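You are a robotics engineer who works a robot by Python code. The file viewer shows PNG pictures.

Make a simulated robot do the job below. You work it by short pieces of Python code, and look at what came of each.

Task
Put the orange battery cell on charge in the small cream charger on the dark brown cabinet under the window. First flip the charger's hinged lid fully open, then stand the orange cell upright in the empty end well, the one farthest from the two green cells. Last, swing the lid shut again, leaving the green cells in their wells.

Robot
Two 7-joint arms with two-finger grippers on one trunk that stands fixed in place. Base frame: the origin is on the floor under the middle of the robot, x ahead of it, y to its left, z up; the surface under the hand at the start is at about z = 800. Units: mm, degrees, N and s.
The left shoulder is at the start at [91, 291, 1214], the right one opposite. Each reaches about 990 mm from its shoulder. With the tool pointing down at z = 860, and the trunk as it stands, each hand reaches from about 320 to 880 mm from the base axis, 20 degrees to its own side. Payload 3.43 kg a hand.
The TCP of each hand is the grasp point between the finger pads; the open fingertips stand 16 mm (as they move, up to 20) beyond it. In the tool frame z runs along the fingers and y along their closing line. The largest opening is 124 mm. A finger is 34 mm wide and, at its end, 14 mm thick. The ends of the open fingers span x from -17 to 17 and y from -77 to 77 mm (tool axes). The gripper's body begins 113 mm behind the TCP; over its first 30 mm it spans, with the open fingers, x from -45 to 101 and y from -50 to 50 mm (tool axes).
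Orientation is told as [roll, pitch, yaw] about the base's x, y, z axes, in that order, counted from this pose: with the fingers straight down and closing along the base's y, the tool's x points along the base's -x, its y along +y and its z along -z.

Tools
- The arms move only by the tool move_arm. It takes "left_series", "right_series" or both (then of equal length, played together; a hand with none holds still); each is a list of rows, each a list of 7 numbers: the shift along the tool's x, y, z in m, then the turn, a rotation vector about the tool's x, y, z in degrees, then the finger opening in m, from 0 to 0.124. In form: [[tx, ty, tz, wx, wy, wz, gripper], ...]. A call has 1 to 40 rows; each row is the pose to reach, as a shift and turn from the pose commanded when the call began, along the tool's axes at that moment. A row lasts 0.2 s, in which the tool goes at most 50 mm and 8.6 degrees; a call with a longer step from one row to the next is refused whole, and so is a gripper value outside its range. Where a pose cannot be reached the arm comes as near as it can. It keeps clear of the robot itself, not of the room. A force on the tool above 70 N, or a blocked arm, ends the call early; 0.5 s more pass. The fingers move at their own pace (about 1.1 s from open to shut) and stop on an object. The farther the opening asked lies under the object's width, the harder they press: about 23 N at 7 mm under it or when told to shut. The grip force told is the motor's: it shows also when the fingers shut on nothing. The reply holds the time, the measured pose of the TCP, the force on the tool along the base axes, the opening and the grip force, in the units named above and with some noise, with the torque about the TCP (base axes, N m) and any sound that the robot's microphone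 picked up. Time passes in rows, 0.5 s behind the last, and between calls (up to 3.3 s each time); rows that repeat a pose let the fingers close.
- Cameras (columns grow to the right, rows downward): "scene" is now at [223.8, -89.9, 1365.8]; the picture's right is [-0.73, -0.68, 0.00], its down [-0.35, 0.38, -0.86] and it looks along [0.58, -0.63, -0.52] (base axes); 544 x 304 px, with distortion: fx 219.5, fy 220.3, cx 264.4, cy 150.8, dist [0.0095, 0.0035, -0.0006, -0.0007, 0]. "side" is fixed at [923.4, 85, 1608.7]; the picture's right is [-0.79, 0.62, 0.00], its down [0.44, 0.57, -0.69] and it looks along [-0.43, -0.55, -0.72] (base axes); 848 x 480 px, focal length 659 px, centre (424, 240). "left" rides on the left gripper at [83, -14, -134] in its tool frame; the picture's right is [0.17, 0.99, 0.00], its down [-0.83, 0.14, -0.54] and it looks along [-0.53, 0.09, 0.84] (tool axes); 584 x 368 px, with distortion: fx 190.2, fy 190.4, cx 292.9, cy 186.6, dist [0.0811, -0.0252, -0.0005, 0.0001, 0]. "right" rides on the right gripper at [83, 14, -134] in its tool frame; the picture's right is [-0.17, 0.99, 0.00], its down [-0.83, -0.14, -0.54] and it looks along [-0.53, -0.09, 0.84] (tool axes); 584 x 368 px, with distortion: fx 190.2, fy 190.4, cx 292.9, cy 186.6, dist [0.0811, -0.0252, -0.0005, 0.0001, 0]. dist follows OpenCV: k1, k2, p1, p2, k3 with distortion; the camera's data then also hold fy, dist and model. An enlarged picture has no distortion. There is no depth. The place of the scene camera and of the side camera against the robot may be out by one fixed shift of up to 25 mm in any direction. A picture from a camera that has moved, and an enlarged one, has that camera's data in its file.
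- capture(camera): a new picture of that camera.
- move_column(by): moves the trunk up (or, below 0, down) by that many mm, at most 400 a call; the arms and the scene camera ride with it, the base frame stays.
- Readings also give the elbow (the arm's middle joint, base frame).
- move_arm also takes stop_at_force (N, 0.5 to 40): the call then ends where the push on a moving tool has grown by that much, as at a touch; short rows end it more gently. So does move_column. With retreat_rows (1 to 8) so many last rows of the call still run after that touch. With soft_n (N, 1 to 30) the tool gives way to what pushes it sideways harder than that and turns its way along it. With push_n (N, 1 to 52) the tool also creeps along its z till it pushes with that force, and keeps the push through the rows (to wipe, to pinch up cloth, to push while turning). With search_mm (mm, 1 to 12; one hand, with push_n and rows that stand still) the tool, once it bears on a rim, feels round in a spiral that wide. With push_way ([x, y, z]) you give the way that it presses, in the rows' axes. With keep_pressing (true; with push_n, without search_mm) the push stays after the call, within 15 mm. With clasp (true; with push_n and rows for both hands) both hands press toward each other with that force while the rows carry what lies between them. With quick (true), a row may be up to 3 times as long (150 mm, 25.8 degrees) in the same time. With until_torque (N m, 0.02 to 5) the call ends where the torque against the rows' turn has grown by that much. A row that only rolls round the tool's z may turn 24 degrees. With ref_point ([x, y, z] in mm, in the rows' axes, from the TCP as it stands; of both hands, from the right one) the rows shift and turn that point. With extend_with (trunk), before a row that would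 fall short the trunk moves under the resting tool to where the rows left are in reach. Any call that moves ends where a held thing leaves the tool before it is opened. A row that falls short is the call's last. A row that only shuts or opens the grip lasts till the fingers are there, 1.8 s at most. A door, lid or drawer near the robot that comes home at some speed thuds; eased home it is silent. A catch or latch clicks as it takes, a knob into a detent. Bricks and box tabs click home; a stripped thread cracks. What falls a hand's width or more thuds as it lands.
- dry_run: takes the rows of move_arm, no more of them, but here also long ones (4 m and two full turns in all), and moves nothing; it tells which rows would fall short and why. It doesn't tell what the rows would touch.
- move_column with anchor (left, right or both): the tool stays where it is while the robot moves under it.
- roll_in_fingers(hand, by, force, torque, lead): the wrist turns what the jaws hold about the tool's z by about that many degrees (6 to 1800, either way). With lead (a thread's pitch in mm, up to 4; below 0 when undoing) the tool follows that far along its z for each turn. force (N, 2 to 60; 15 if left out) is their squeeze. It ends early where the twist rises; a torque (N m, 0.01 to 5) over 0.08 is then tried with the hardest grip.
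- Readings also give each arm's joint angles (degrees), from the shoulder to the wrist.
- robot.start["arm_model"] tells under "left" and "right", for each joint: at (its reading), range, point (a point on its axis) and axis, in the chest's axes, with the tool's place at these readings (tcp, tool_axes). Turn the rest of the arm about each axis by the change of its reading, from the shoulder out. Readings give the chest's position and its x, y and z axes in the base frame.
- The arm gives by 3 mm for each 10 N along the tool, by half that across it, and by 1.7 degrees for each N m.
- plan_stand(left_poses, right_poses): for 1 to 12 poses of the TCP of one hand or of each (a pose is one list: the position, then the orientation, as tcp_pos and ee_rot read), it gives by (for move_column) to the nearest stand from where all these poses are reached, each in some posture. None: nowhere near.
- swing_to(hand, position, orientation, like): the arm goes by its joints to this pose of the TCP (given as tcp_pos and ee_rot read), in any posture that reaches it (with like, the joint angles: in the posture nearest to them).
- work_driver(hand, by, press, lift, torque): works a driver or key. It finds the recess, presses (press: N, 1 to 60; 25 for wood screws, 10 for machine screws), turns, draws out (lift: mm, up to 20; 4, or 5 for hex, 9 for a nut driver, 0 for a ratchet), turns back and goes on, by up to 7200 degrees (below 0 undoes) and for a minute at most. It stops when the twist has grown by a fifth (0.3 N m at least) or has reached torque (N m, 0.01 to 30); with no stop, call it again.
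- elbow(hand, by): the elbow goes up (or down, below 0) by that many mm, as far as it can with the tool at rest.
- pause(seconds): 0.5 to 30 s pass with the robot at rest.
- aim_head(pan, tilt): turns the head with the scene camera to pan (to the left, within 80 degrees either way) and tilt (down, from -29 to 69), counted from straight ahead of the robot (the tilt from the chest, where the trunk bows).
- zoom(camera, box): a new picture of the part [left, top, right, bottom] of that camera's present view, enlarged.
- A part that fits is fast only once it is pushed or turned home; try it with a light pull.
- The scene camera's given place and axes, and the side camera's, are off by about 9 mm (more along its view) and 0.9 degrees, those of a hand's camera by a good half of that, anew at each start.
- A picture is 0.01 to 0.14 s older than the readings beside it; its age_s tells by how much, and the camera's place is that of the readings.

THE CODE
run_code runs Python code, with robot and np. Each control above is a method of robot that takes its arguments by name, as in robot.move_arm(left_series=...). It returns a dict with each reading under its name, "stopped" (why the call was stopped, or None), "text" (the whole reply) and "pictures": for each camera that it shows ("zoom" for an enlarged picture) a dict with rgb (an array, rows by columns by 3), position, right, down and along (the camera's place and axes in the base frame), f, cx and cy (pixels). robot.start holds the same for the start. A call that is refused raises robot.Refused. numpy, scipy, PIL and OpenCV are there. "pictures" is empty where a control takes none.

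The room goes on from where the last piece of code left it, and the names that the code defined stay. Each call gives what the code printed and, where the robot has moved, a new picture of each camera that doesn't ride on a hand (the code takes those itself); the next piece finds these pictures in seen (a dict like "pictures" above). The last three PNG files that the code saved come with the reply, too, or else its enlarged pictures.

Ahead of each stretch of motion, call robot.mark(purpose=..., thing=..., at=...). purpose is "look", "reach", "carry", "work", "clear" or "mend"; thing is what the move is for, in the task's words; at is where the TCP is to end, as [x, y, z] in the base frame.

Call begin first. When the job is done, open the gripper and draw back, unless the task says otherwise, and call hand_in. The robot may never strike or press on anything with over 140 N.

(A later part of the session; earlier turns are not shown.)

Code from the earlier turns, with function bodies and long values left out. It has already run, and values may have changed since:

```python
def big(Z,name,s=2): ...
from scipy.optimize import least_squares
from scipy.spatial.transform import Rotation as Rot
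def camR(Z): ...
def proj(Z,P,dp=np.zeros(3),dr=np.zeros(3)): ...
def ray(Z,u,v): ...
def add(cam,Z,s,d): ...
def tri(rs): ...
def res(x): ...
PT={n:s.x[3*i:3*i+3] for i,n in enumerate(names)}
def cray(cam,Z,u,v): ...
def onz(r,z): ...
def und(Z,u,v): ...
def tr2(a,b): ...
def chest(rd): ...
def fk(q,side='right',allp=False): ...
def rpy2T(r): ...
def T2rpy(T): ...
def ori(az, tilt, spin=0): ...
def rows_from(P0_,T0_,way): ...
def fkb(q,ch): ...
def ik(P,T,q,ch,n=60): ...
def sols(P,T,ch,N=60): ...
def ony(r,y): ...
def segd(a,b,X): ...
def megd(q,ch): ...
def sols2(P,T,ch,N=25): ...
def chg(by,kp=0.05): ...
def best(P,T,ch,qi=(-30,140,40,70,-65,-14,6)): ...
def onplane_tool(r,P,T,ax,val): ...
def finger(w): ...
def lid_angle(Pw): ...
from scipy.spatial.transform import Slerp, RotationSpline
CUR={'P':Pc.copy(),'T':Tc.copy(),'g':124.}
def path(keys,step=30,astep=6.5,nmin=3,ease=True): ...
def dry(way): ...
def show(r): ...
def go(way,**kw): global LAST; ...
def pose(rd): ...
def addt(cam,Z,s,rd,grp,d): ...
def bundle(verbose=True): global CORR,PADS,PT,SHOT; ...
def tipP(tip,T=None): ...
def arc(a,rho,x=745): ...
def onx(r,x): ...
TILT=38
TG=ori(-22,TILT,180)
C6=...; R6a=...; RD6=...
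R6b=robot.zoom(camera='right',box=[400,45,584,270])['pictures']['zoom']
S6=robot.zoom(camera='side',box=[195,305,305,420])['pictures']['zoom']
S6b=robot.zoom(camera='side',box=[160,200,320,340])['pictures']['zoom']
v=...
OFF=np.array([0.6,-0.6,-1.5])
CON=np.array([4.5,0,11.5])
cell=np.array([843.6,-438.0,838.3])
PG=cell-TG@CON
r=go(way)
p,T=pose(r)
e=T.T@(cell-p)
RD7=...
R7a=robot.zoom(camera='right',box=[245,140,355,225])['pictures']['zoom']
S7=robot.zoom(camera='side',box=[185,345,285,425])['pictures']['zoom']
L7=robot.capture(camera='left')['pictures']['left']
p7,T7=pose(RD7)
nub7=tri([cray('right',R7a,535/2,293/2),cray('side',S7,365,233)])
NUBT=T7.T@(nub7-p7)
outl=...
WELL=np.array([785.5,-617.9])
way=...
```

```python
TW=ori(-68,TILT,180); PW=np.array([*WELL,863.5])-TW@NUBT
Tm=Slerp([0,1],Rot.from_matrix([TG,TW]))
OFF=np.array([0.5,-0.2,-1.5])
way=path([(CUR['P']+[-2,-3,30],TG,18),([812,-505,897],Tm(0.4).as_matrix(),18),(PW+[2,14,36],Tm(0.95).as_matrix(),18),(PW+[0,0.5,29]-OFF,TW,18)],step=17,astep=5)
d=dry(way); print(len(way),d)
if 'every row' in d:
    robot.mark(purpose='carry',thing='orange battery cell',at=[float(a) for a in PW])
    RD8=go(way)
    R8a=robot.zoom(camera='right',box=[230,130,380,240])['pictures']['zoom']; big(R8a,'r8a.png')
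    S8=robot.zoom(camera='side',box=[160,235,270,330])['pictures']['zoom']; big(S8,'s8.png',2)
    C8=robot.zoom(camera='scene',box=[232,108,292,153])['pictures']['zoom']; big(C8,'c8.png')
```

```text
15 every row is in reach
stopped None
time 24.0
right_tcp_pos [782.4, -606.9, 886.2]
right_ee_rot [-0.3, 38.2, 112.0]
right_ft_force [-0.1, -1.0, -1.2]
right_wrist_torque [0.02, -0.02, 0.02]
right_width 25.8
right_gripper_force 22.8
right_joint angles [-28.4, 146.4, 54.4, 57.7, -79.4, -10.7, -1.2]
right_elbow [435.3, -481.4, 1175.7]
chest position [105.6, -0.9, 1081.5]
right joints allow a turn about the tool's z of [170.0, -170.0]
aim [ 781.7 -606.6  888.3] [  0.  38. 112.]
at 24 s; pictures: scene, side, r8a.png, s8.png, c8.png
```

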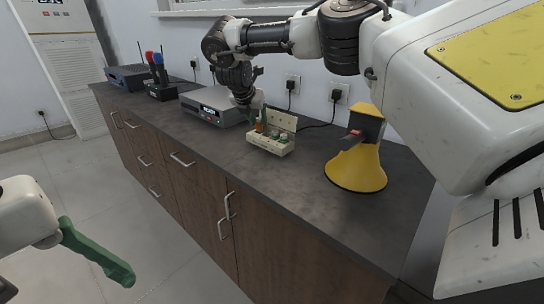

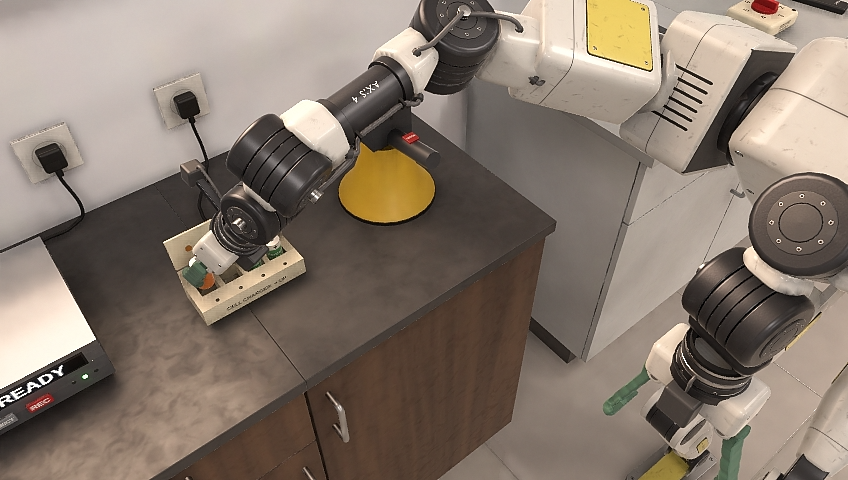

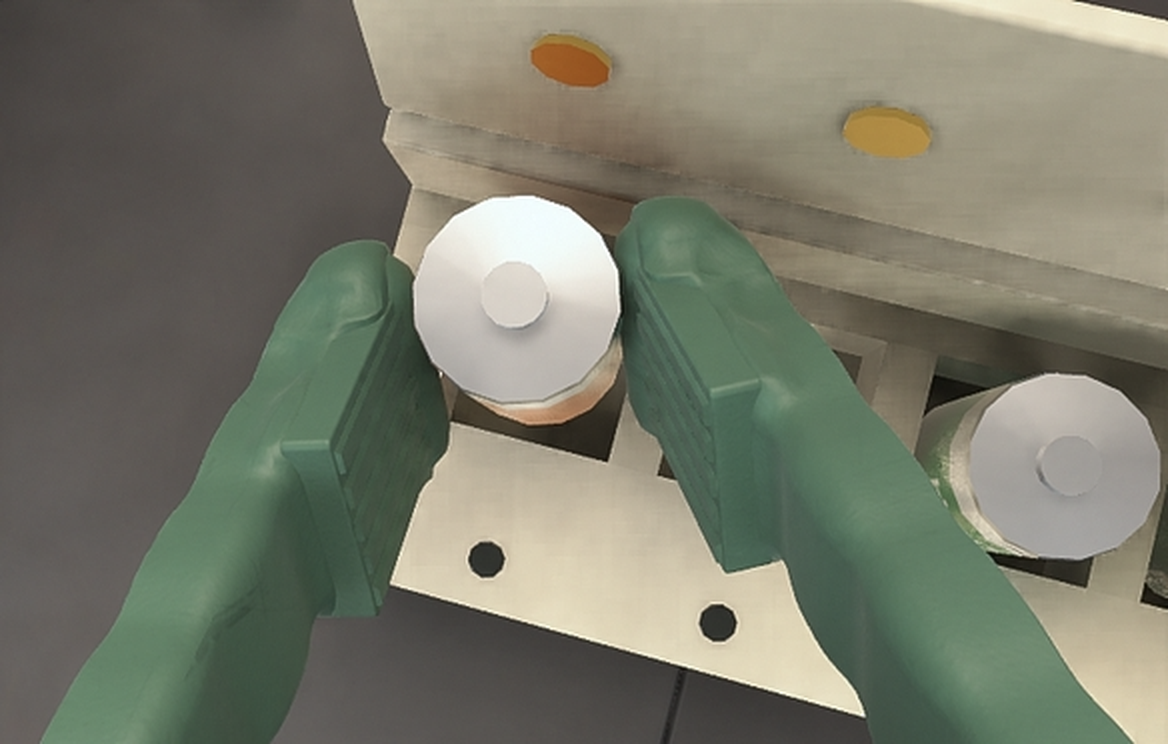

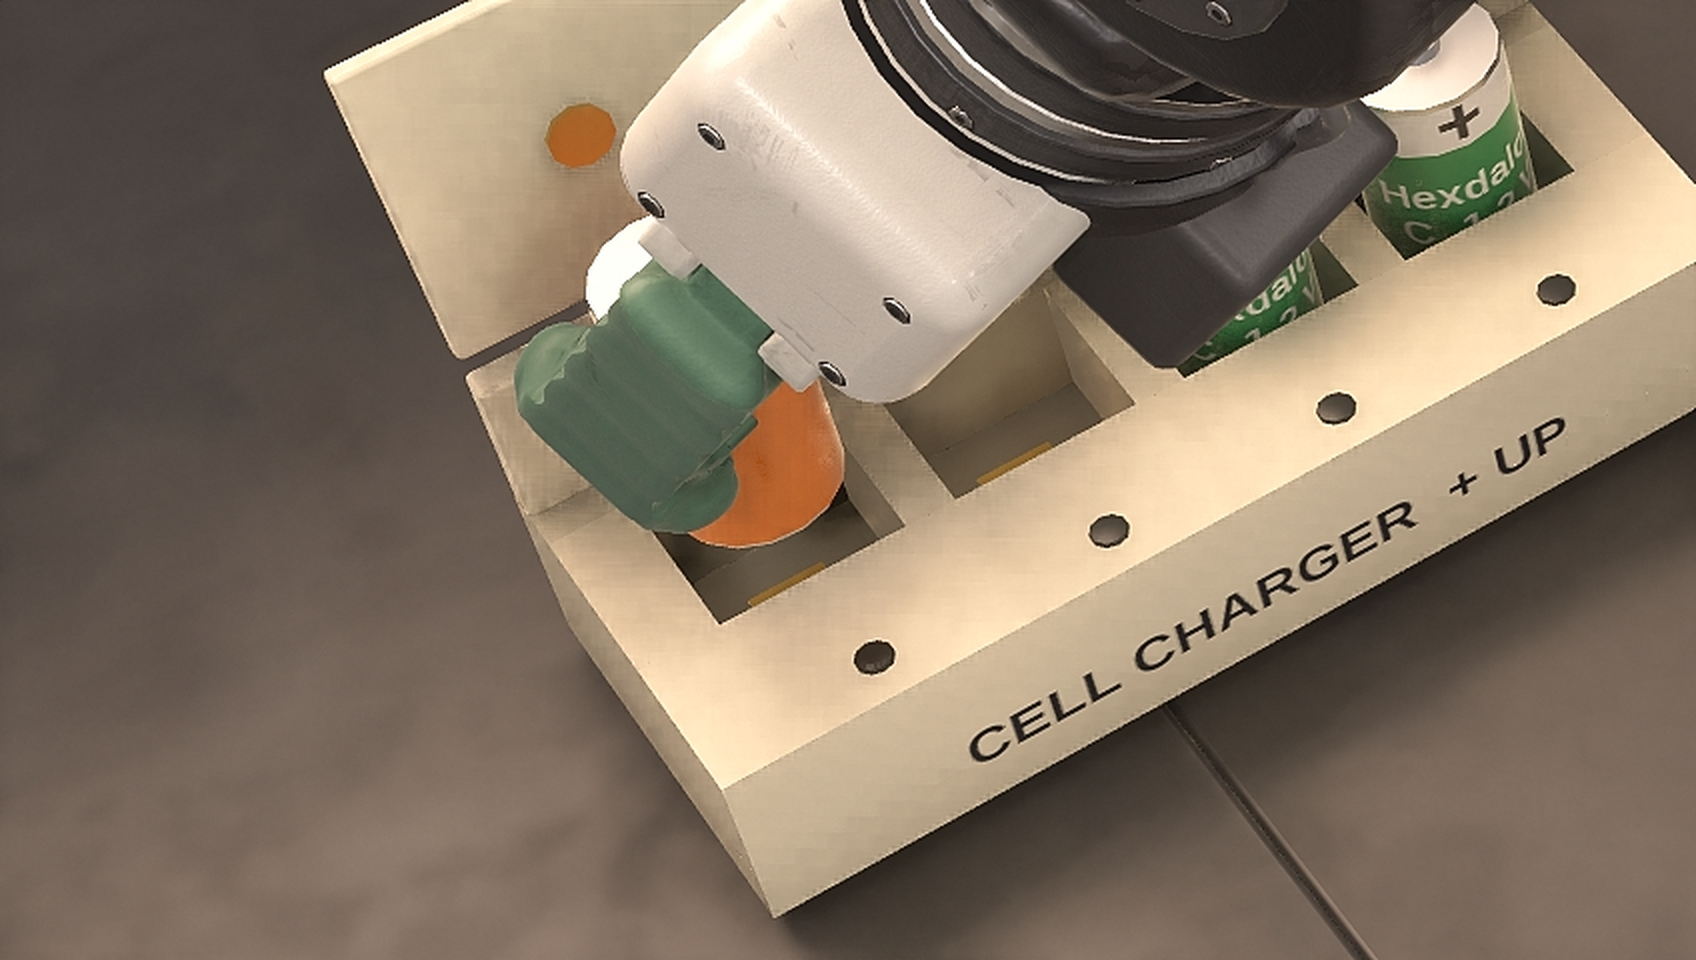

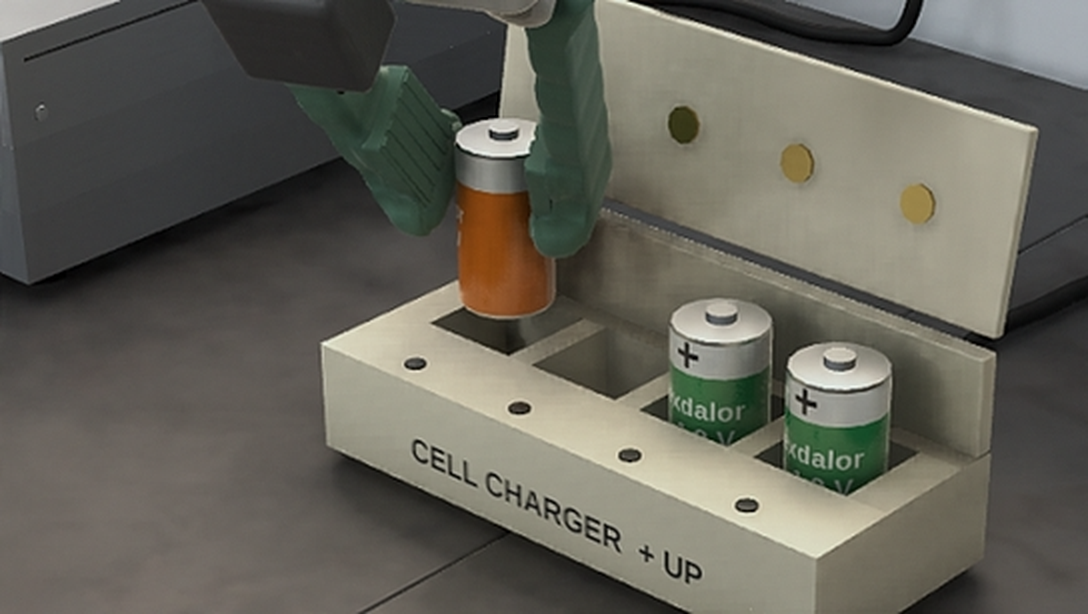

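```python
print('well',[onz(cray('right',R8a,u/2,v/2),835.1).round(1) for u,v in [(451,421),(609,462),(486,559),(718,623),(390,584)]])
print('g3',onz(cray('right',R8a,1073/2,466/2),863))
print('nub',tri([cray('right',R8a,513/2,294/2),cray('scene',C8,504/2,129/2)]),onz(cray('right',R8a,513/2,294/2),892))
def circ(cam,Z,pts,z,r=13.0):
    X=np.array([onz(cray(cam,Z,u/2,v/2),z)[:2] for u,v in pts]); s=least_squares(lambda c:np.linalg.norm(X-c,axis=1)-r,WELL); return s.x.round(1),s.fun.round(1)
print('foot right',circ('right',R8a,[(503,416),(528,425),(556,425),(582,413),(604,393),(615,372)],842.3))
print('foot side',circ('side',S8,[(700,541),(737,549),(775,543),(806,527),(831,504),(845,474)],842.3))
print('well side',[onz(cray('side',S8,u/2,v/2),835.1).round(1) for u,v in [(720,625),(906,526)]])
print('wall top',[onz(cray('right',R8a,u/2,v/2),864).round(1) for u,v in [(384,141),(800,250)]],'finger',[onz(cray('right',R8a,u/2,v/2),885).round(1) for u,v in [(660,197),(690,199),(712,208)]])
```

```text
well [array([ 795.6, -603.2,  835.1]), array([ 768.9, -603.3,  835.1]), array([ 784.3, -583. ,  835.1]), array([ 745.9, -582.9,  835.1]), array([ 798.4, -575. ,  835.1])]
g3 [ 707.32668279 -617.91403304  863.        ]
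nub [ 784.20734667 -618.22438825  891.33503836] [ 783.76940703 -618.47490805  892.        ]
foot right (array([ 784.1, -618.4]), array([-0.2,  0. ,  0.2, -0. , -0. , -0.1]))
foot side (array([ 785.3, -618.5]), array([-0.2,  0.1,  0.1, -0. , -0.1, -0. ]))
well side [array([ 800.4, -603.1,  835.1]), array([ 770.6, -603. ,  835.1])]
wall top [array([ 811.4, -639.4,  864. ]), array([ 749.8, -637.9,  864. ])] finger [array([ 769.8, -635.8,  885. ]), array([ 766.1, -636.4,  885. ]), array([ 763.2, -635.9,  885. ])]
at 24 s; pictures: none, as the robot has not moved
```

```python
P_=CUR['P'].copy()
way=[(P_+[0,dy,-dz],TW,18) for dy,dz in [(0.5,2),(0.9,5),(0.9,9),(0.9,13),(0.9,17),(0.9,21),(0.9,24),(0.9,26.3),(0.9,27.8)]]
d=dry(way); print(d)
if 'every row' in d:
    RD9=go(way,stop_at_force=3.5)
    R9a=robot.zoom(camera='right',box=[230,130,380,240])['pictures']['zoom']; big(R9a,'r9a.png')
    C9=robot.zoom(camera='scene',box=[232,108,292,153])['pictures']['zoom']; big(C9,'c9.png')
```

```text
every row is in reach
stopped None
time 26.1
right_tcp_pos [783.2, -605.9, 859.6]
right_ee_rot [-0.3, 38.1, 112.1]
right_ft_force [0.4, 1.0, -0.7]
right_wrist_torque [-0.02, -0.03, -0.02]
right_width 25.8
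right_gripper_force 22.3
right_joint angles [-30.6, 146.2, 53.8, 58.7, -77.4, -11.4, 0.5]
right_elbow [440.1, -486.0, 1163.0]
chest position [105.7, -0.7, 1081.5]
right joints allow a turn about the tool's z of [170.0, -170.0]
aim [ 781.7 -605.7  860.5] [  0.  38. 112.]
at 26 s; pictures: scene, side, r9a.png, c9.png
```

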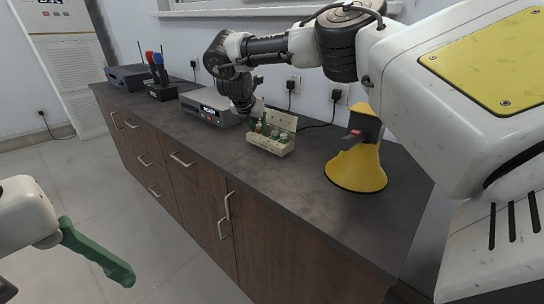

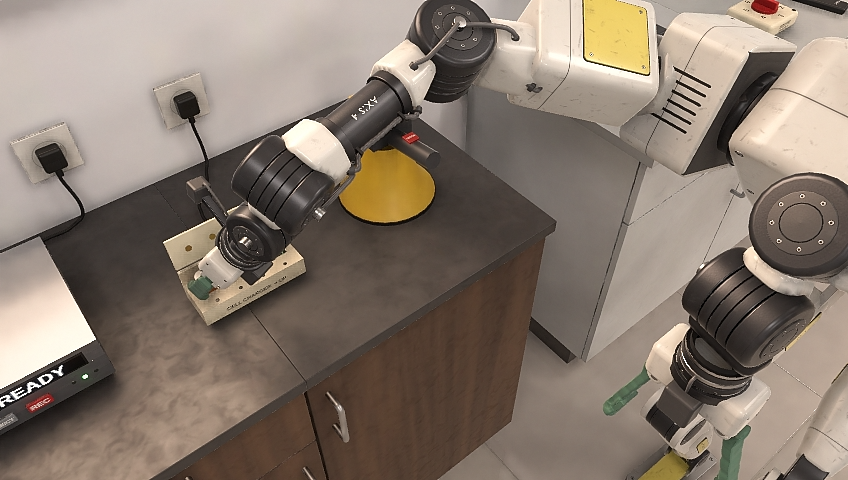

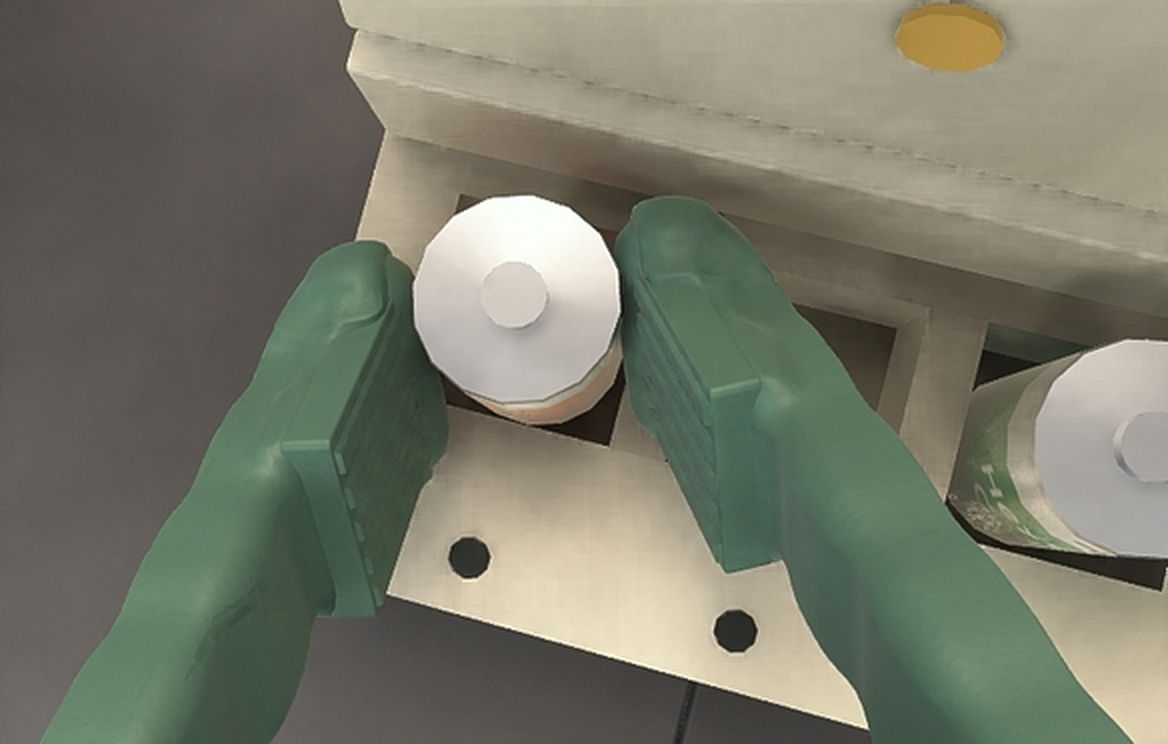

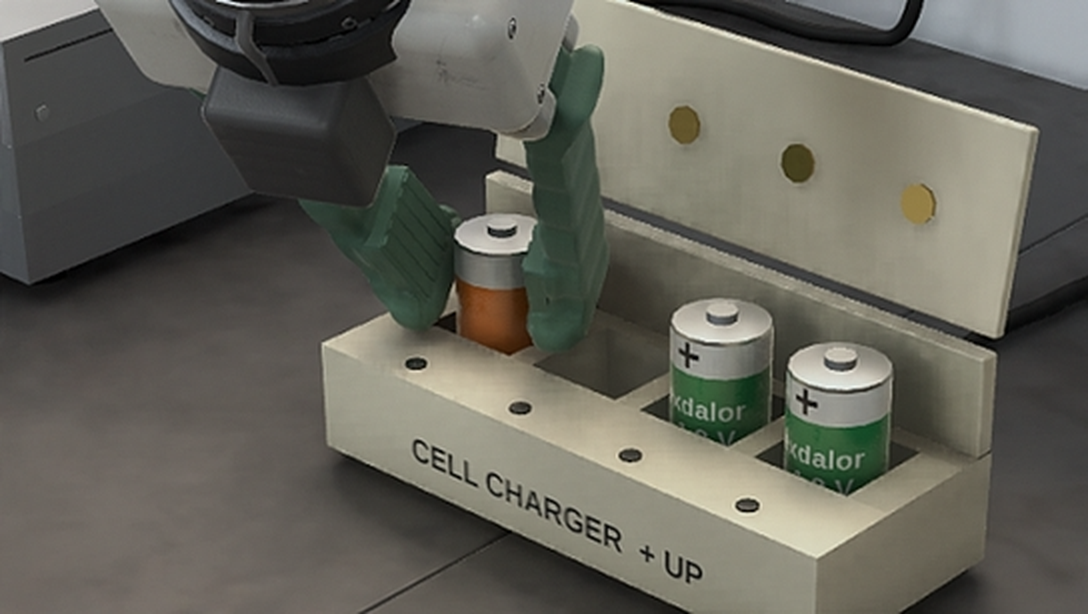

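```python
HY,HZ=-644.6,866.8
def TB(b): return Rot.from_euler('x',b-90,degrees=True).as_matrix()@ori(0,35,180)
MID=np.array([-10,0,11.5])
def rt(a): a=np.radians(a); return np.array([0,np.cos(a),np.sin(a)]),np.array([0,-np.sin(a),np.cos(a)])
def closepose(a,w=16,x=743):
    b=np.interp(a,[0,15,100],[35,36,82]); rho=np.interp(a,[0,50,100],[33,40,44]); r_,t_=rt(a)
    U=np.array([x,HY,HZ])+rho*r_+8.5*t_; M=U-(w+14)/2*rt(b)[1]; T=TB(b)
    return (M-T@MID,T,w)
def handpts(P,T,g):
    F=finger(g+6)[0]; return F@T.T+P,(F*[1,-1,1])@T.T+P
def liddist(X,a):
    r_,t_=rt(a); d=X-[728.4,HY,HZ]; q=np.abs(np.c_[d[:,0],d@r_-26.2,d@t_])-[84.8,26.2,1.5]
    return (np.linalg.norm(np.maximum(q,0),axis=1)+np.minimum(q.max(1),0)).min()
def celldist(X):
    return min(np.hypot(np.maximum(np.hypot(X[:,0]-cx,X[:,1]+617.8)-13,0),np.maximum(X[:,2]-862,0)).min() for cx in (785.7,709.4,671.4))
sv=dict(CUR); CUR['g']=33
P100=closepose(100); T82=P100[1]; edge=np.array([743,HY,HZ])+52.3*rt(100)[0]
Tm=Slerp([0,1],Rot.from_matrix([TW,T82]))
back=-TW[:,2]
w_r=path([(CUR['P']+16*back+[0,0,3],TW,33),(CUR['P']+36*back+[0,0,10],Tm(0.07).as_matrix(),35),([765,-592,935],Tm(0.5).as_matrix(),40),(edge+[0,22,24]-Tm(0.9).as_matrix()@MID,Tm(0.9).as_matrix(),40),(edge+[0,4,14]-T82@MID,T82,38),(edge+[0,2,-12]-T82@MID,T82,24)],step=13,astep=7)
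CUR.update(sv)
w_c=[closepose(a,w) for a,w in zip(np.arange(100,4,-6.),[19]+[16]*30)]+[closepose(a) for a in (5,2,0,-1.5,-3)]
print(len(w_r),len(w_c),dry(w_r+w_c[::2]))
for P,T,g in w_r:
    A,B=handpts(P,T,g); X=np.vstack([A,B]); print(P.round(0),round(g),'lid',liddist(A,100).round(1),liddist(B,100).round(1),'cell',celldist(X).round(1))
for (P,T,g),a in zip(w_c,list(np.arange(100,4,-6.))+[5,2,0,-1.5,-3]):
    A,B=handpts(P,T,g); X=np.vstack([A,B]); print(a,P.round(0),'lid',liddist(A,a).round(1),liddist(B,a).round(1),'cell',celldist(X).round(1),'zmin',X[:,2].min().round(0))
```

```text
18 21 every row is in reach
[ 781. -604.  864.] 33 lid 10.6 27.5 cell 2.8
[ 779. -600.  871.] 33 lid 13.4 31.0 cell 4.5
[ 777. -593.  881.] 33 lid 20.4 38.8 cell 11.5
[ 775. -587.  893.] 34 lid 28.0 48.4 cell 21.5
[ 773. -585.  902.] 35 lid 30.0 53.8 cell 29.8
[ 771. -586.  911.] 37 lid 29.1 58.2 cell 36.0
[ 769. -587.  920.] 38 lid 27.6 61.8 cell 42.7
[ 768. -589.  928.] 39 lid 25.8 64.8 cell 49.5
[ 765. -592.  935.] 40 lid 24.8 67.3 cell 56.0
[ 761. -597.  941.] 40 lid 23.7 66.7 cell 62.0
[ 754. -606.  949.] 40 lid 18.8 62.5 cell 66.5
[ 748. -617.  954.] 40 lid 16.7 55.2 cell 71.0
[ 745. -628.  957.] 40 lid 19.2 46.0 cell 73.5
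[ 745. -640.  954.] 39 lid 20.1 33.3 cell 69.0
[ 745. -648.  946.] 37 lid 18.9 22.0 cell 61.2
[ 745. -649.  936.] 31 lid 11.9 15.3 cell 52.3
[ 745. -650.  926.] 26 lid 8.4 11.1 cell 44.9
[ 745. -650.  921.] 24 lid 6.5 9.0 cell 40.9
100.0 [ 745. -642.  921.] lid -1.4 13.8 cell 40.6 zmin 897.0
94.0 [ 745. -638.  922.] lid -1.5 11.3 cell 40.4 zmin 897.0
88.0 [ 745. -633.  921.] lid -1.5 11.6 cell 39.0 zmin 896.0
82.0 [ 745. -628.  920.] lid -1.4 11.8 cell 37.4 zmin 894.0
76.0 [ 745. -623.  918.] lid -1.5 12.1 cell 35.7 zmin 892.0
70.0 [ 745. -618.  916.] lid -1.2 12.2 cell 33.8 zmin 890.0
64.0 [ 745. -614.  914.] lid -0.9 12.2 cell 31.9 zmin 887.0
58.0 [ 745. -610.  911.] lid -0.8 12.0 cell 30.0 zmin 884.0
52.0 [ 745. -606.  908.] lid -0.7 11.4 cell 28.1 zmin 880.0
46.0 [ 745. -602.  904.] lid -0.7 10.8 cell 26.2 zmin 877.0
40.0 [ 745. -599.  900.] lid -0.7 10.1 cell 24.2 zmin 872.0
34.0 [ 745. -597.  896.] lid -0.7 9.3 cell 22.5 zmin 868.0
28.0 [ 745. -595.  891.] lid -0.7 8.5 cell 21.3 zmin 864.0
22.0 [ 745. -593.  886.] lid -0.6 7.7 cell 20.8 zmin 859.0
16.0 [ 745. -592.  882.] lid -0.6 6.8 cell 20.3 zmin 854.0
10.0 [ 745. -591.  878.] lid -0.4 5.4 cell 20.6 zmin 850.0
5 [ 745. -591.  875.] lid -0.4 4.3 cell 19.4 zmin 847.0
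2 [ 745. -591.  873.] lid -0.5 3.6 cell 18.4 zmin 845.0
0 [ 745. -591.  872.] lid -0.5 3.1 cell 17.8 zmin 844.0
-1.5 [ 745. -590.  871.] lid -0.5 2.8 cell 17.5 zmin 843.0
-3 [ 745. -590.  870.] lid -0.5 2.8 cell 17.1 zmin 842.0
at 26 s; pictures: scene, side
```

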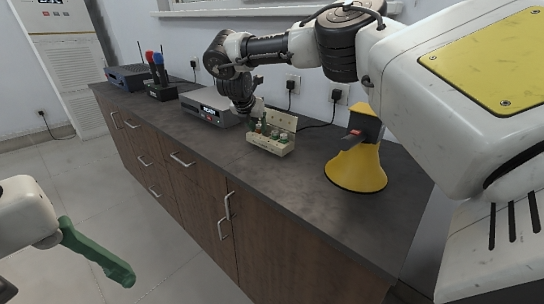

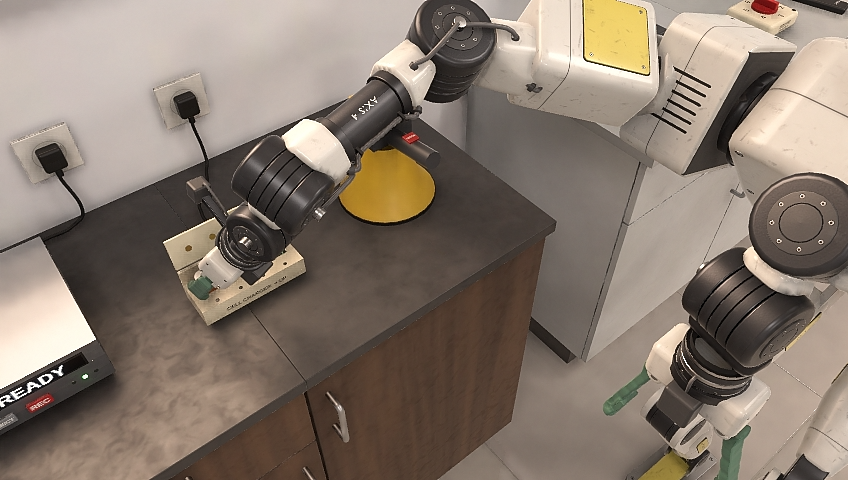

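```python
robot.mark(purpose='clear',thing='orange battery cell',at=[float(a) for a in w_r[3][0]])
r=go([(CUR['P'],TW,33)])
if r['right_width']>30 and not r['stopped']:
    robot.mark(purpose='reach',thing="charger's lid",at=[float(a) for a in w_r[-1][0]])
    RD10=go(w_r)
R10=robot.zoom(camera='right',box=[200,90,400,270])['pictures']['zoom']; big(R10,'r10.png')
C10=robot.zoom(camera='scene',box=[235,100,310,160])['pictures']['zoom']; big(C10,'c10.png')
S10=robot.zoom(camera='side',box=[150,190,320,340])['pictures']['zoom']; big(S10,'s10.png',1)
```

```text
stopped None
time 26.7
right_tcp_pos [783.3, -606.3, 859.5]
right_ee_rot [0.0, 37.8, 112.1]
right_ft_force [0.7, 0.4, -0.1]
right_wrist_torque [0.02, 0.0, -0.01]
right_width 33.1
right_gripper_force 0.1
right_joint angles [-30.6, 146.2, 53.8, 58.2, -77.4, -11.0, 0.1]
right_elbow [441.6, -484.8, 1161.8]
chest position [105.6, -0.7, 1081.5]
left_mean force [-0.07, -0.16, -0.06]
right_mean force [0.11, -0.06, -0.53]
right joints allow a turn about the tool's z of [170.0, -170.0]
aim [ 781.7 -605.7  860.5] [  0.  38. 112.]
stopped None
time 31.3
right_tcp_pos [745.6, -649.0, 919.6]
right_ee_rot [9.5, 34.6, -174.5]
right_ft_force [-0.2, 1.0, -0.4]
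right_wrist_torque [0.01, 0.02, 0.08]
right_width 23.3
right_gripper_force 0.0
right_joint angles [-10.6, 116.4, 50.1, 79.0, -57.0, 2.4, -77.4]
right_elbow [285.3, -624.2, 1174.6]
chest position [106.8, 0.3, 1078.9]
right joints allow a turn about the tool's z of [260.0, -130.0]
aim [ 744.6 -649.6  921.3] [   9.7   34.6 -174.4]
at 31 s; pictures: scene, side, r10.png, c10.png, s10.png
```

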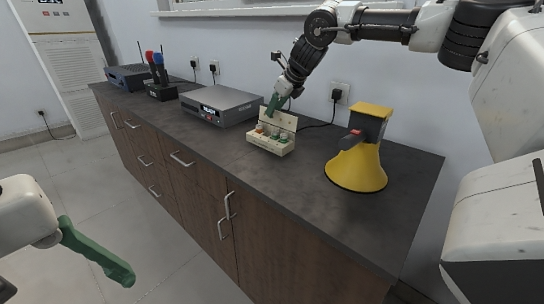

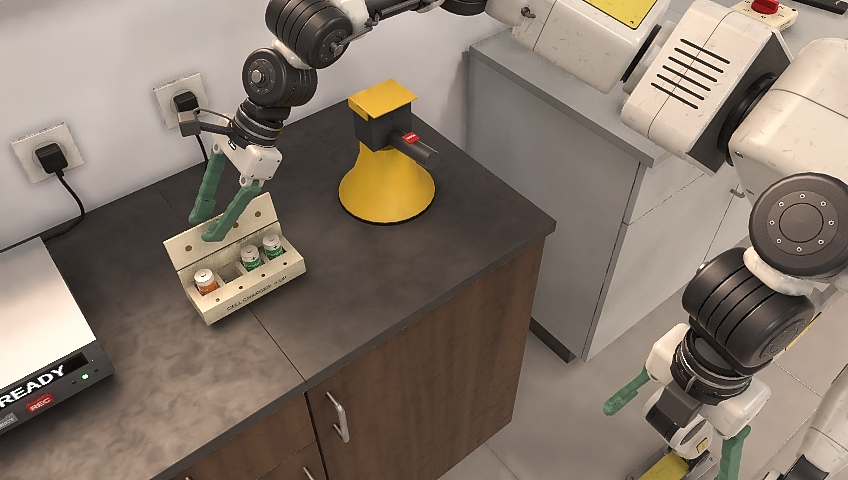

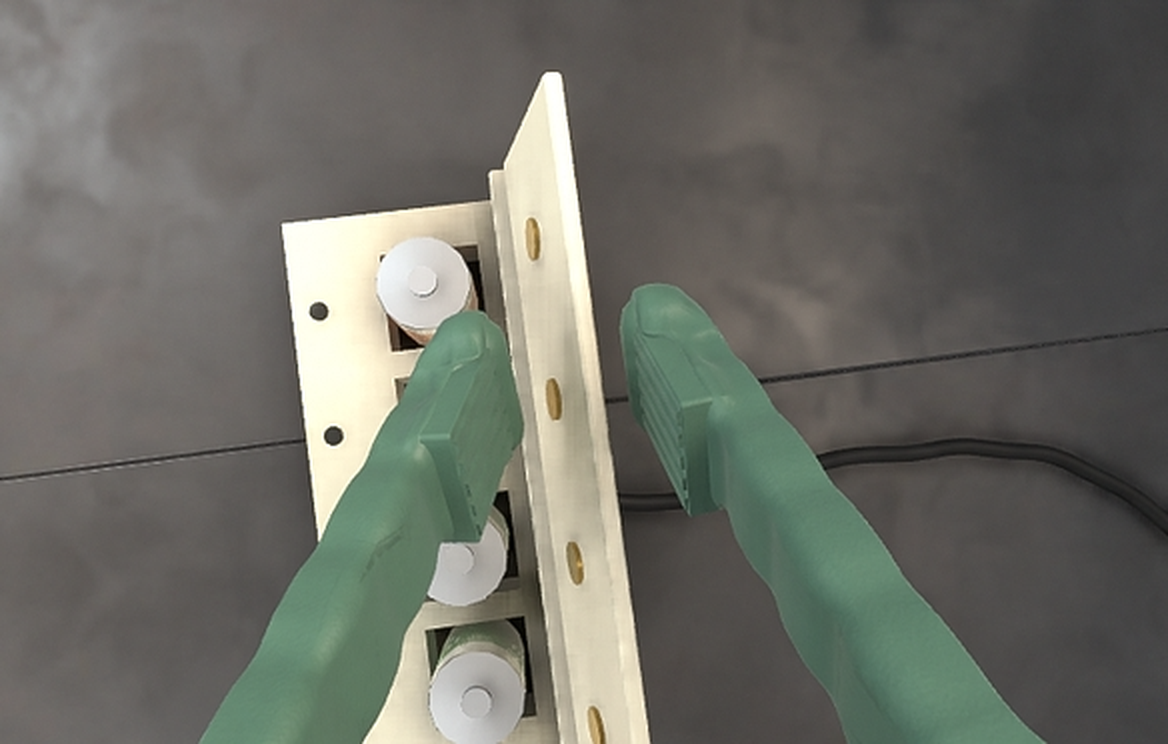

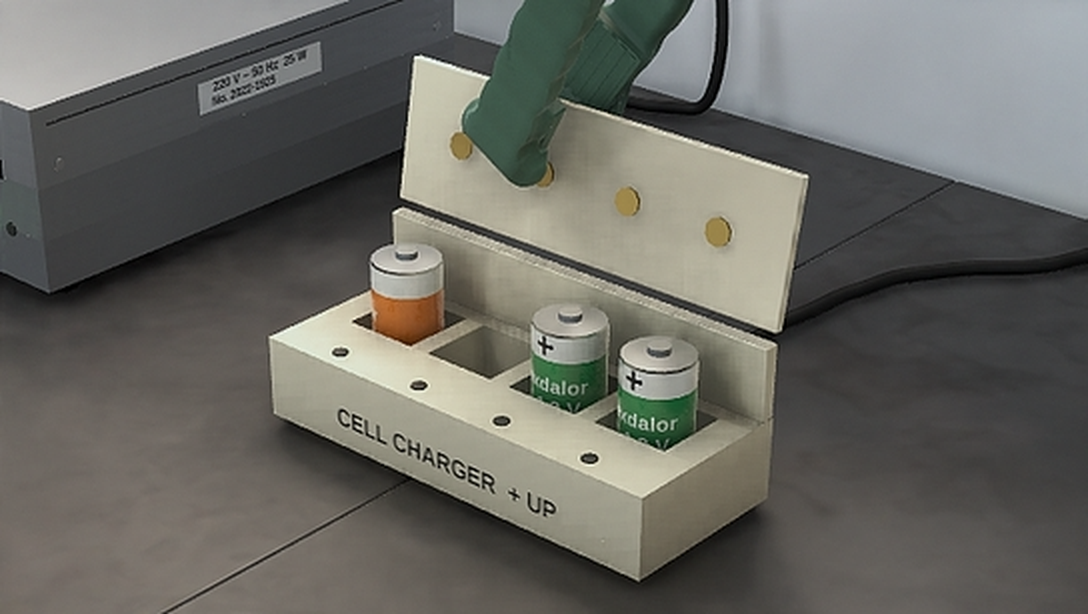

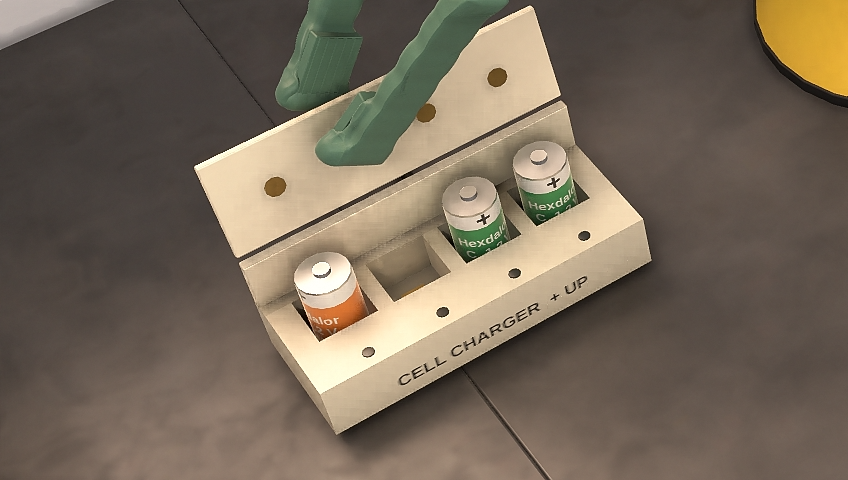

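```python
print('orange nub',tri([cray('right',R10,421/2,280/2),cray('scene',C10,406/2,251/2),cray('side',S10,321,268)]).round(1),'green',tri([cray('right',R10,476/2,703/2),cray('scene',C10,659/2,345/2),cray('side',S10,538.5,156)]).round(1))
OFF=np.array([0.8,0,-1.3])
al=list(np.arange(100,9,-7.5))
w_c=[closepose(a,19) for a in al]; w_c=[(P-OFF,T,g) for P,T,g in w_c]
q=np.array(RD10['right_joint angles']); ch=chest(RD10)
for (P,T,g),a in zip(w_c,al):
    q,e=ik(P,T,q,ch); A,B=handpts(P+OFF,T,g); print(a,q.round(0),round(e,4),fkb(q,ch)[2][3].round(0),round(megd(q,ch)),liddist(A,a).round(1),liddist(B,a).round(1))
print(dry(w_c))
```

```text
orange nub [ 785.2 -617.9  862.7] green [ 671.3 -618.3  862.6]
100.0 [-10. 116.  50.  81. -58.   1. -76.] 0.0 [ 281. -625. 1175.] 169 -1.4 13.8
92.5 [-10. 117.  50.  84. -58.  -3. -75.] 0.0 [ 284. -623. 1179.] 169 -1.5 14.3
85.0 [ -9. 118.  49.  87. -59.  -8. -74.] 0.0 [ 289. -619. 1183.] 169 -1.4 14.8
77.5 [-10. 119.  48.  89. -60. -12. -73.] 0.0 [ 294. -615. 1187.] 170 -1.4 15.1
70.0 [-10. 121.  47.  92. -61. -16. -71.] 0.0 [ 302. -609. 1191.] 173 -1.2 15.3
62.5 [-11. 122.  47.  94. -62. -20. -69.] 0.0 [ 310. -603. 1194.] 176 -0.7 15.4
55.0 [-11. 124.  46.  95. -63. -24. -67.] 0.0 [ 320. -595. 1198.] 177 -0.6 14.8
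47.5 [-12. 126.  45.  97. -64. -28. -65.] 0.0 [ 331. -587. 1200.] 179 -0.6 14.1
40.0 [-14. 129.  44.  98. -65. -32. -63.] 0.0 [ 343. -577. 1202.] 180 -0.6 13.2
32.5 [-15. 131.  43.  98. -67. -35. -61.] 0.0 [ 356. -566. 1202.] 177 -0.6 12.3
25.0 [-17. 134.  42.  99. -68. -38. -58.] 0.0 [ 370. -555. 1201.] 174 -0.6 11.3
17.5 [-19. 136.  41.  99. -71. -41. -56.] 0.0 [ 384. -542. 1198.] 170 -0.5 10.2
10.0 [-20. 137.  40.  99. -71. -43. -54.] 0.0 [ 391. -536. 1195.] 168 -0.4 8.6
every row is in reach
at 31 s; pictures: scene, side
```

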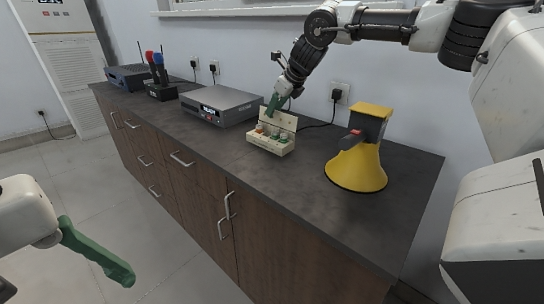

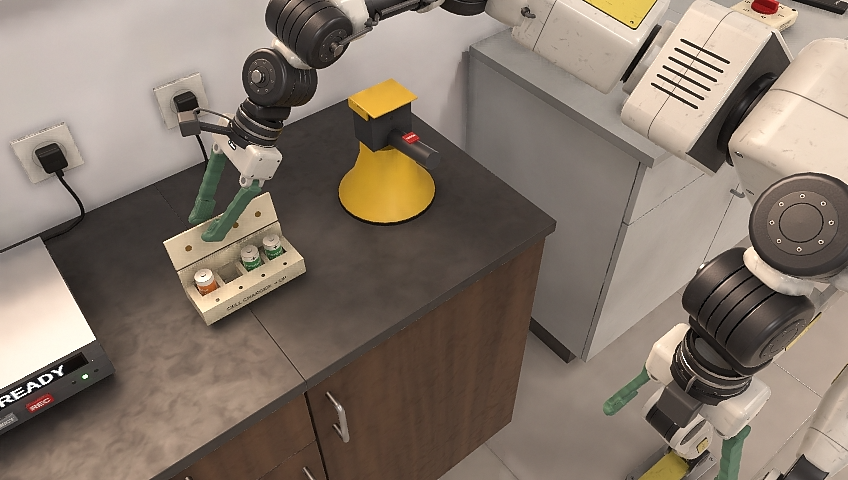

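```python
w_c=[closepose(a,19) for a in al+[5,2,0,-1.2]]; w_c=[(P-OFF,T,g) for P,T,g in w_c]
robot.mark(purpose='work',thing="charger's lid",at=[float(a) for a in w_c[-1][0]+OFF])
RD11=go(w_c,stop_at_force=3)
R11=robot.zoom(camera='right',box=[180,70,420,290])['pictures']['zoom']; big(R11,'r11.png')
C11=robot.zoom(camera='scene',box=[235,110,305,165])['pictures']['zoom']; big(C11,'c11.png')
S11=robot.zoom(camera='side',box=[160,200,320,340])['pictures']['zoom']; big(S11,'s11.png',1)
```

```text
stopped None
time 35.6
right_tcp_pos [746.0, -588.7, 870.7]
right_ee_rot [60.3, 19.4, -149.9]
right_ft_force [1.0, -0.7, 0.0]
right_wrist_torque [0.02, 0.04, 0.01]
right_width 18.9
right_gripper_force 0.1
right_joint angles [-21.2, 138.0, 39.8, 98.2, -71.1, -43.9, -53.5]
right_elbow [394.4, -529.8, 1191.4]
chest position [107.0, 0.3, 1078.5]
right joints allow a turn about the tool's z of [230.0, -120.0]
heard click
aim [ 743.8 -589.6  871.1] [  60.2   19.2 -150.2]
at 36 s; pictures: scene, side, r11.png, c11.png, s11.png
```

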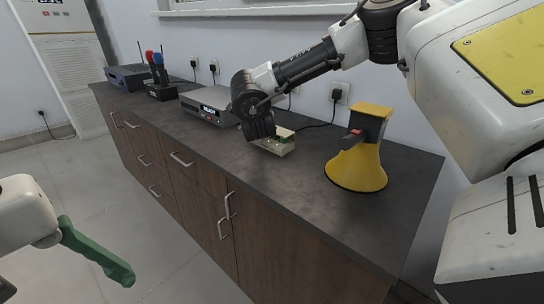

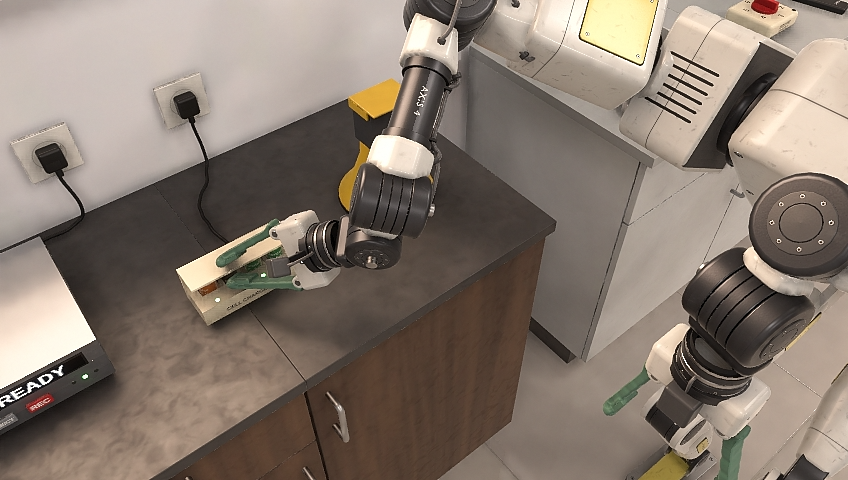

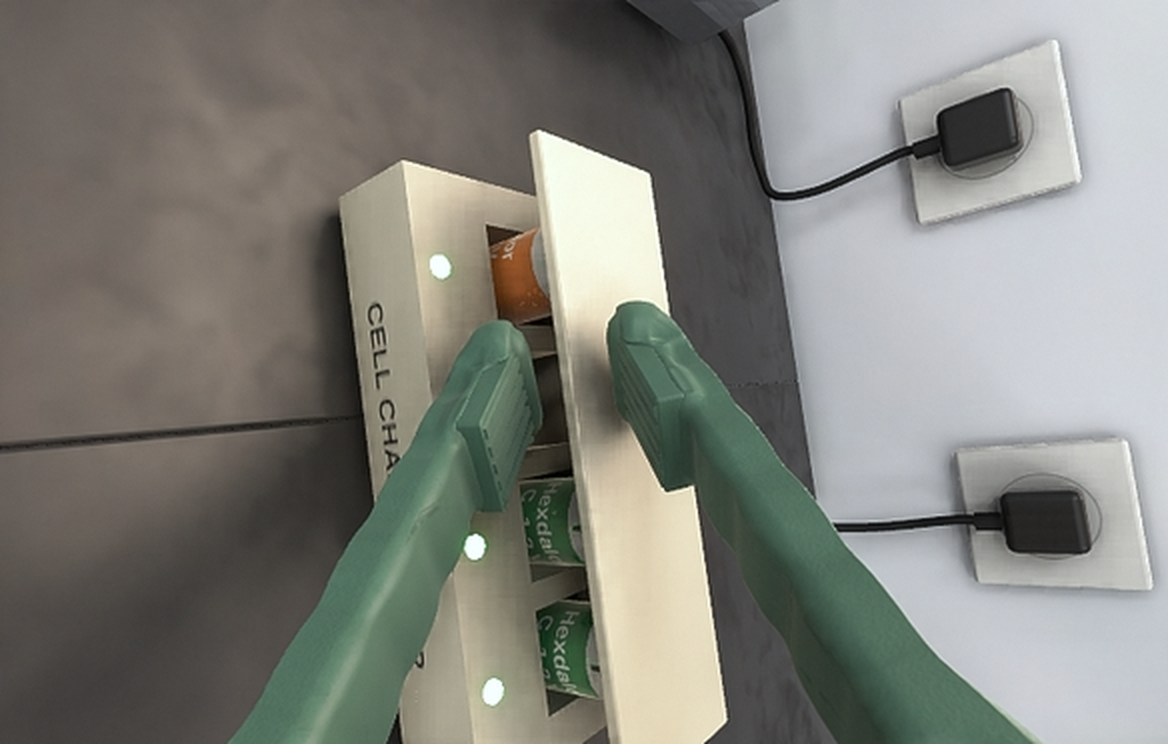

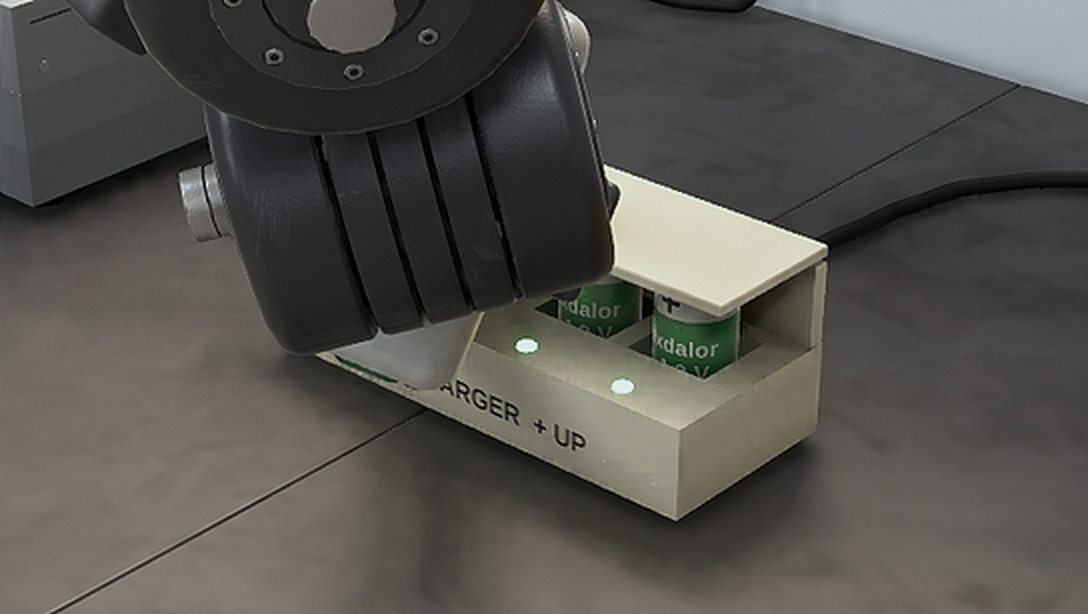

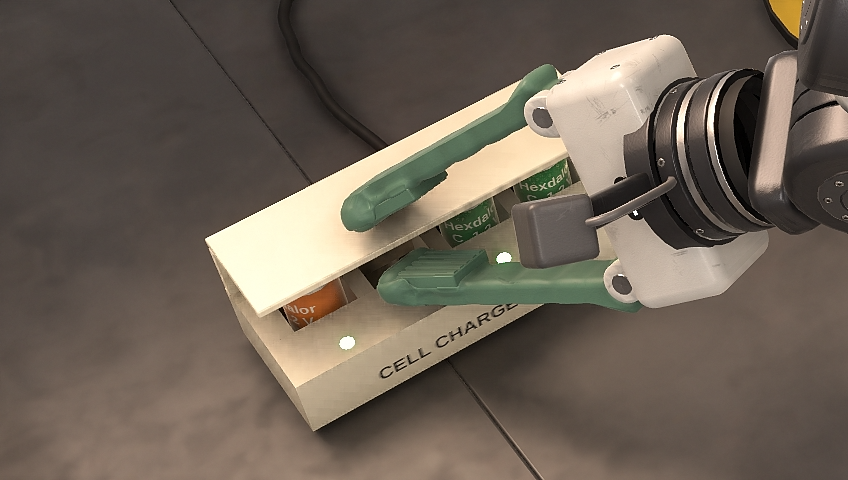

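```python
P_=CUR['P'].copy(); T_=CUR['T']
way=path([(P_+[-7,14,6],T_,19),(P_+[-16,34,22],T_,24),(P_+[-32,58,70],TB(44),70),([700,-520,1000],TB(52),124)],step=18)
ok=True
for P,T,g in way:
    A,B=handpts(P+OFF,T,min(g,118)); X=np.vstack([A,B]); v=(liddist(A,0),liddist(B,0),celldist(X),X[:,2].min()); print(P.round(0),round(g),np.round(v,1)); ok&=v[1]>4 and v[3]>839
d=dry(way); print(d,ok)
if ok and 'every row' in d:
    robot.mark(purpose='clear',thing="charger's lid",at=[700.,-520.,1000.])
    RD12=go(way)
    C12=robot.zoom(camera='scene',box=[235,110,305,165])['pictures']['zoom']; big(C12,'c12.png')
    S12=robot.zoom(camera='side',box=[160,200,320,340])['pictures']['zoom']; big(S12,'s12.png',1)
```

```text
[ 741. -584.  873.] 19 [  0.6   8.2  17.7 842.5]
[ 736. -575.  878.] 19 [  5.4  11.   21.  847.1]
[ 730. -561.  888.] 23 [ 18.2  22.1  33.3 855.7]
[ 725. -550.  900.] 32 [ 35.4  35.8  48.3 863.9]
[ 719. -542.  915.] 47 [ 54.8  51.5  65.7 872.4]
[ 714. -535.  932.] 61 [ 74.8  67.7  81.8 883. ]
[ 710. -530.  948.] 77 [ 94.8  83.8  97.9 894.5]
[ 706. -525.  965.] 92 [115.6 100.8 114.9 906.9]
[ 703. -522.  982.] 108 [137.  118.5 132.8 921.1]
[ 701. -520.  994.] 119 [151.3 130.5 144.9 931.6]
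[ 700. -520. 1000.] 124 [156.5 135.  149.4 938.3]
every row is in reach True
stopped None
time 38.3
right_tcp_pos [701.4, -520.2, 999.2]
right_ee_rot [43.8, 26.7, -156.2]
right_ft_force [-0.7, -0.1, 1.3]
right_wrist_torque [0.01, -0.02, 0.0]
right_width 123.8
right_gripper_force 0.0
right_joint angles [2.8, 137.6, 39.9, 108.9, -74.7, -18.0, -48.2]
right_elbow [320.5, -537.2, 1292.0]
chest position [106.7, 0.5, 1079.1]
right joints allow a turn about the tool's z of [220.0, -120.0]
aim [ 700. -520. 1000.] [  43.6   26.9 -156.7]
at 38 s; pictures: scene, side, c12.png, s12.png
```

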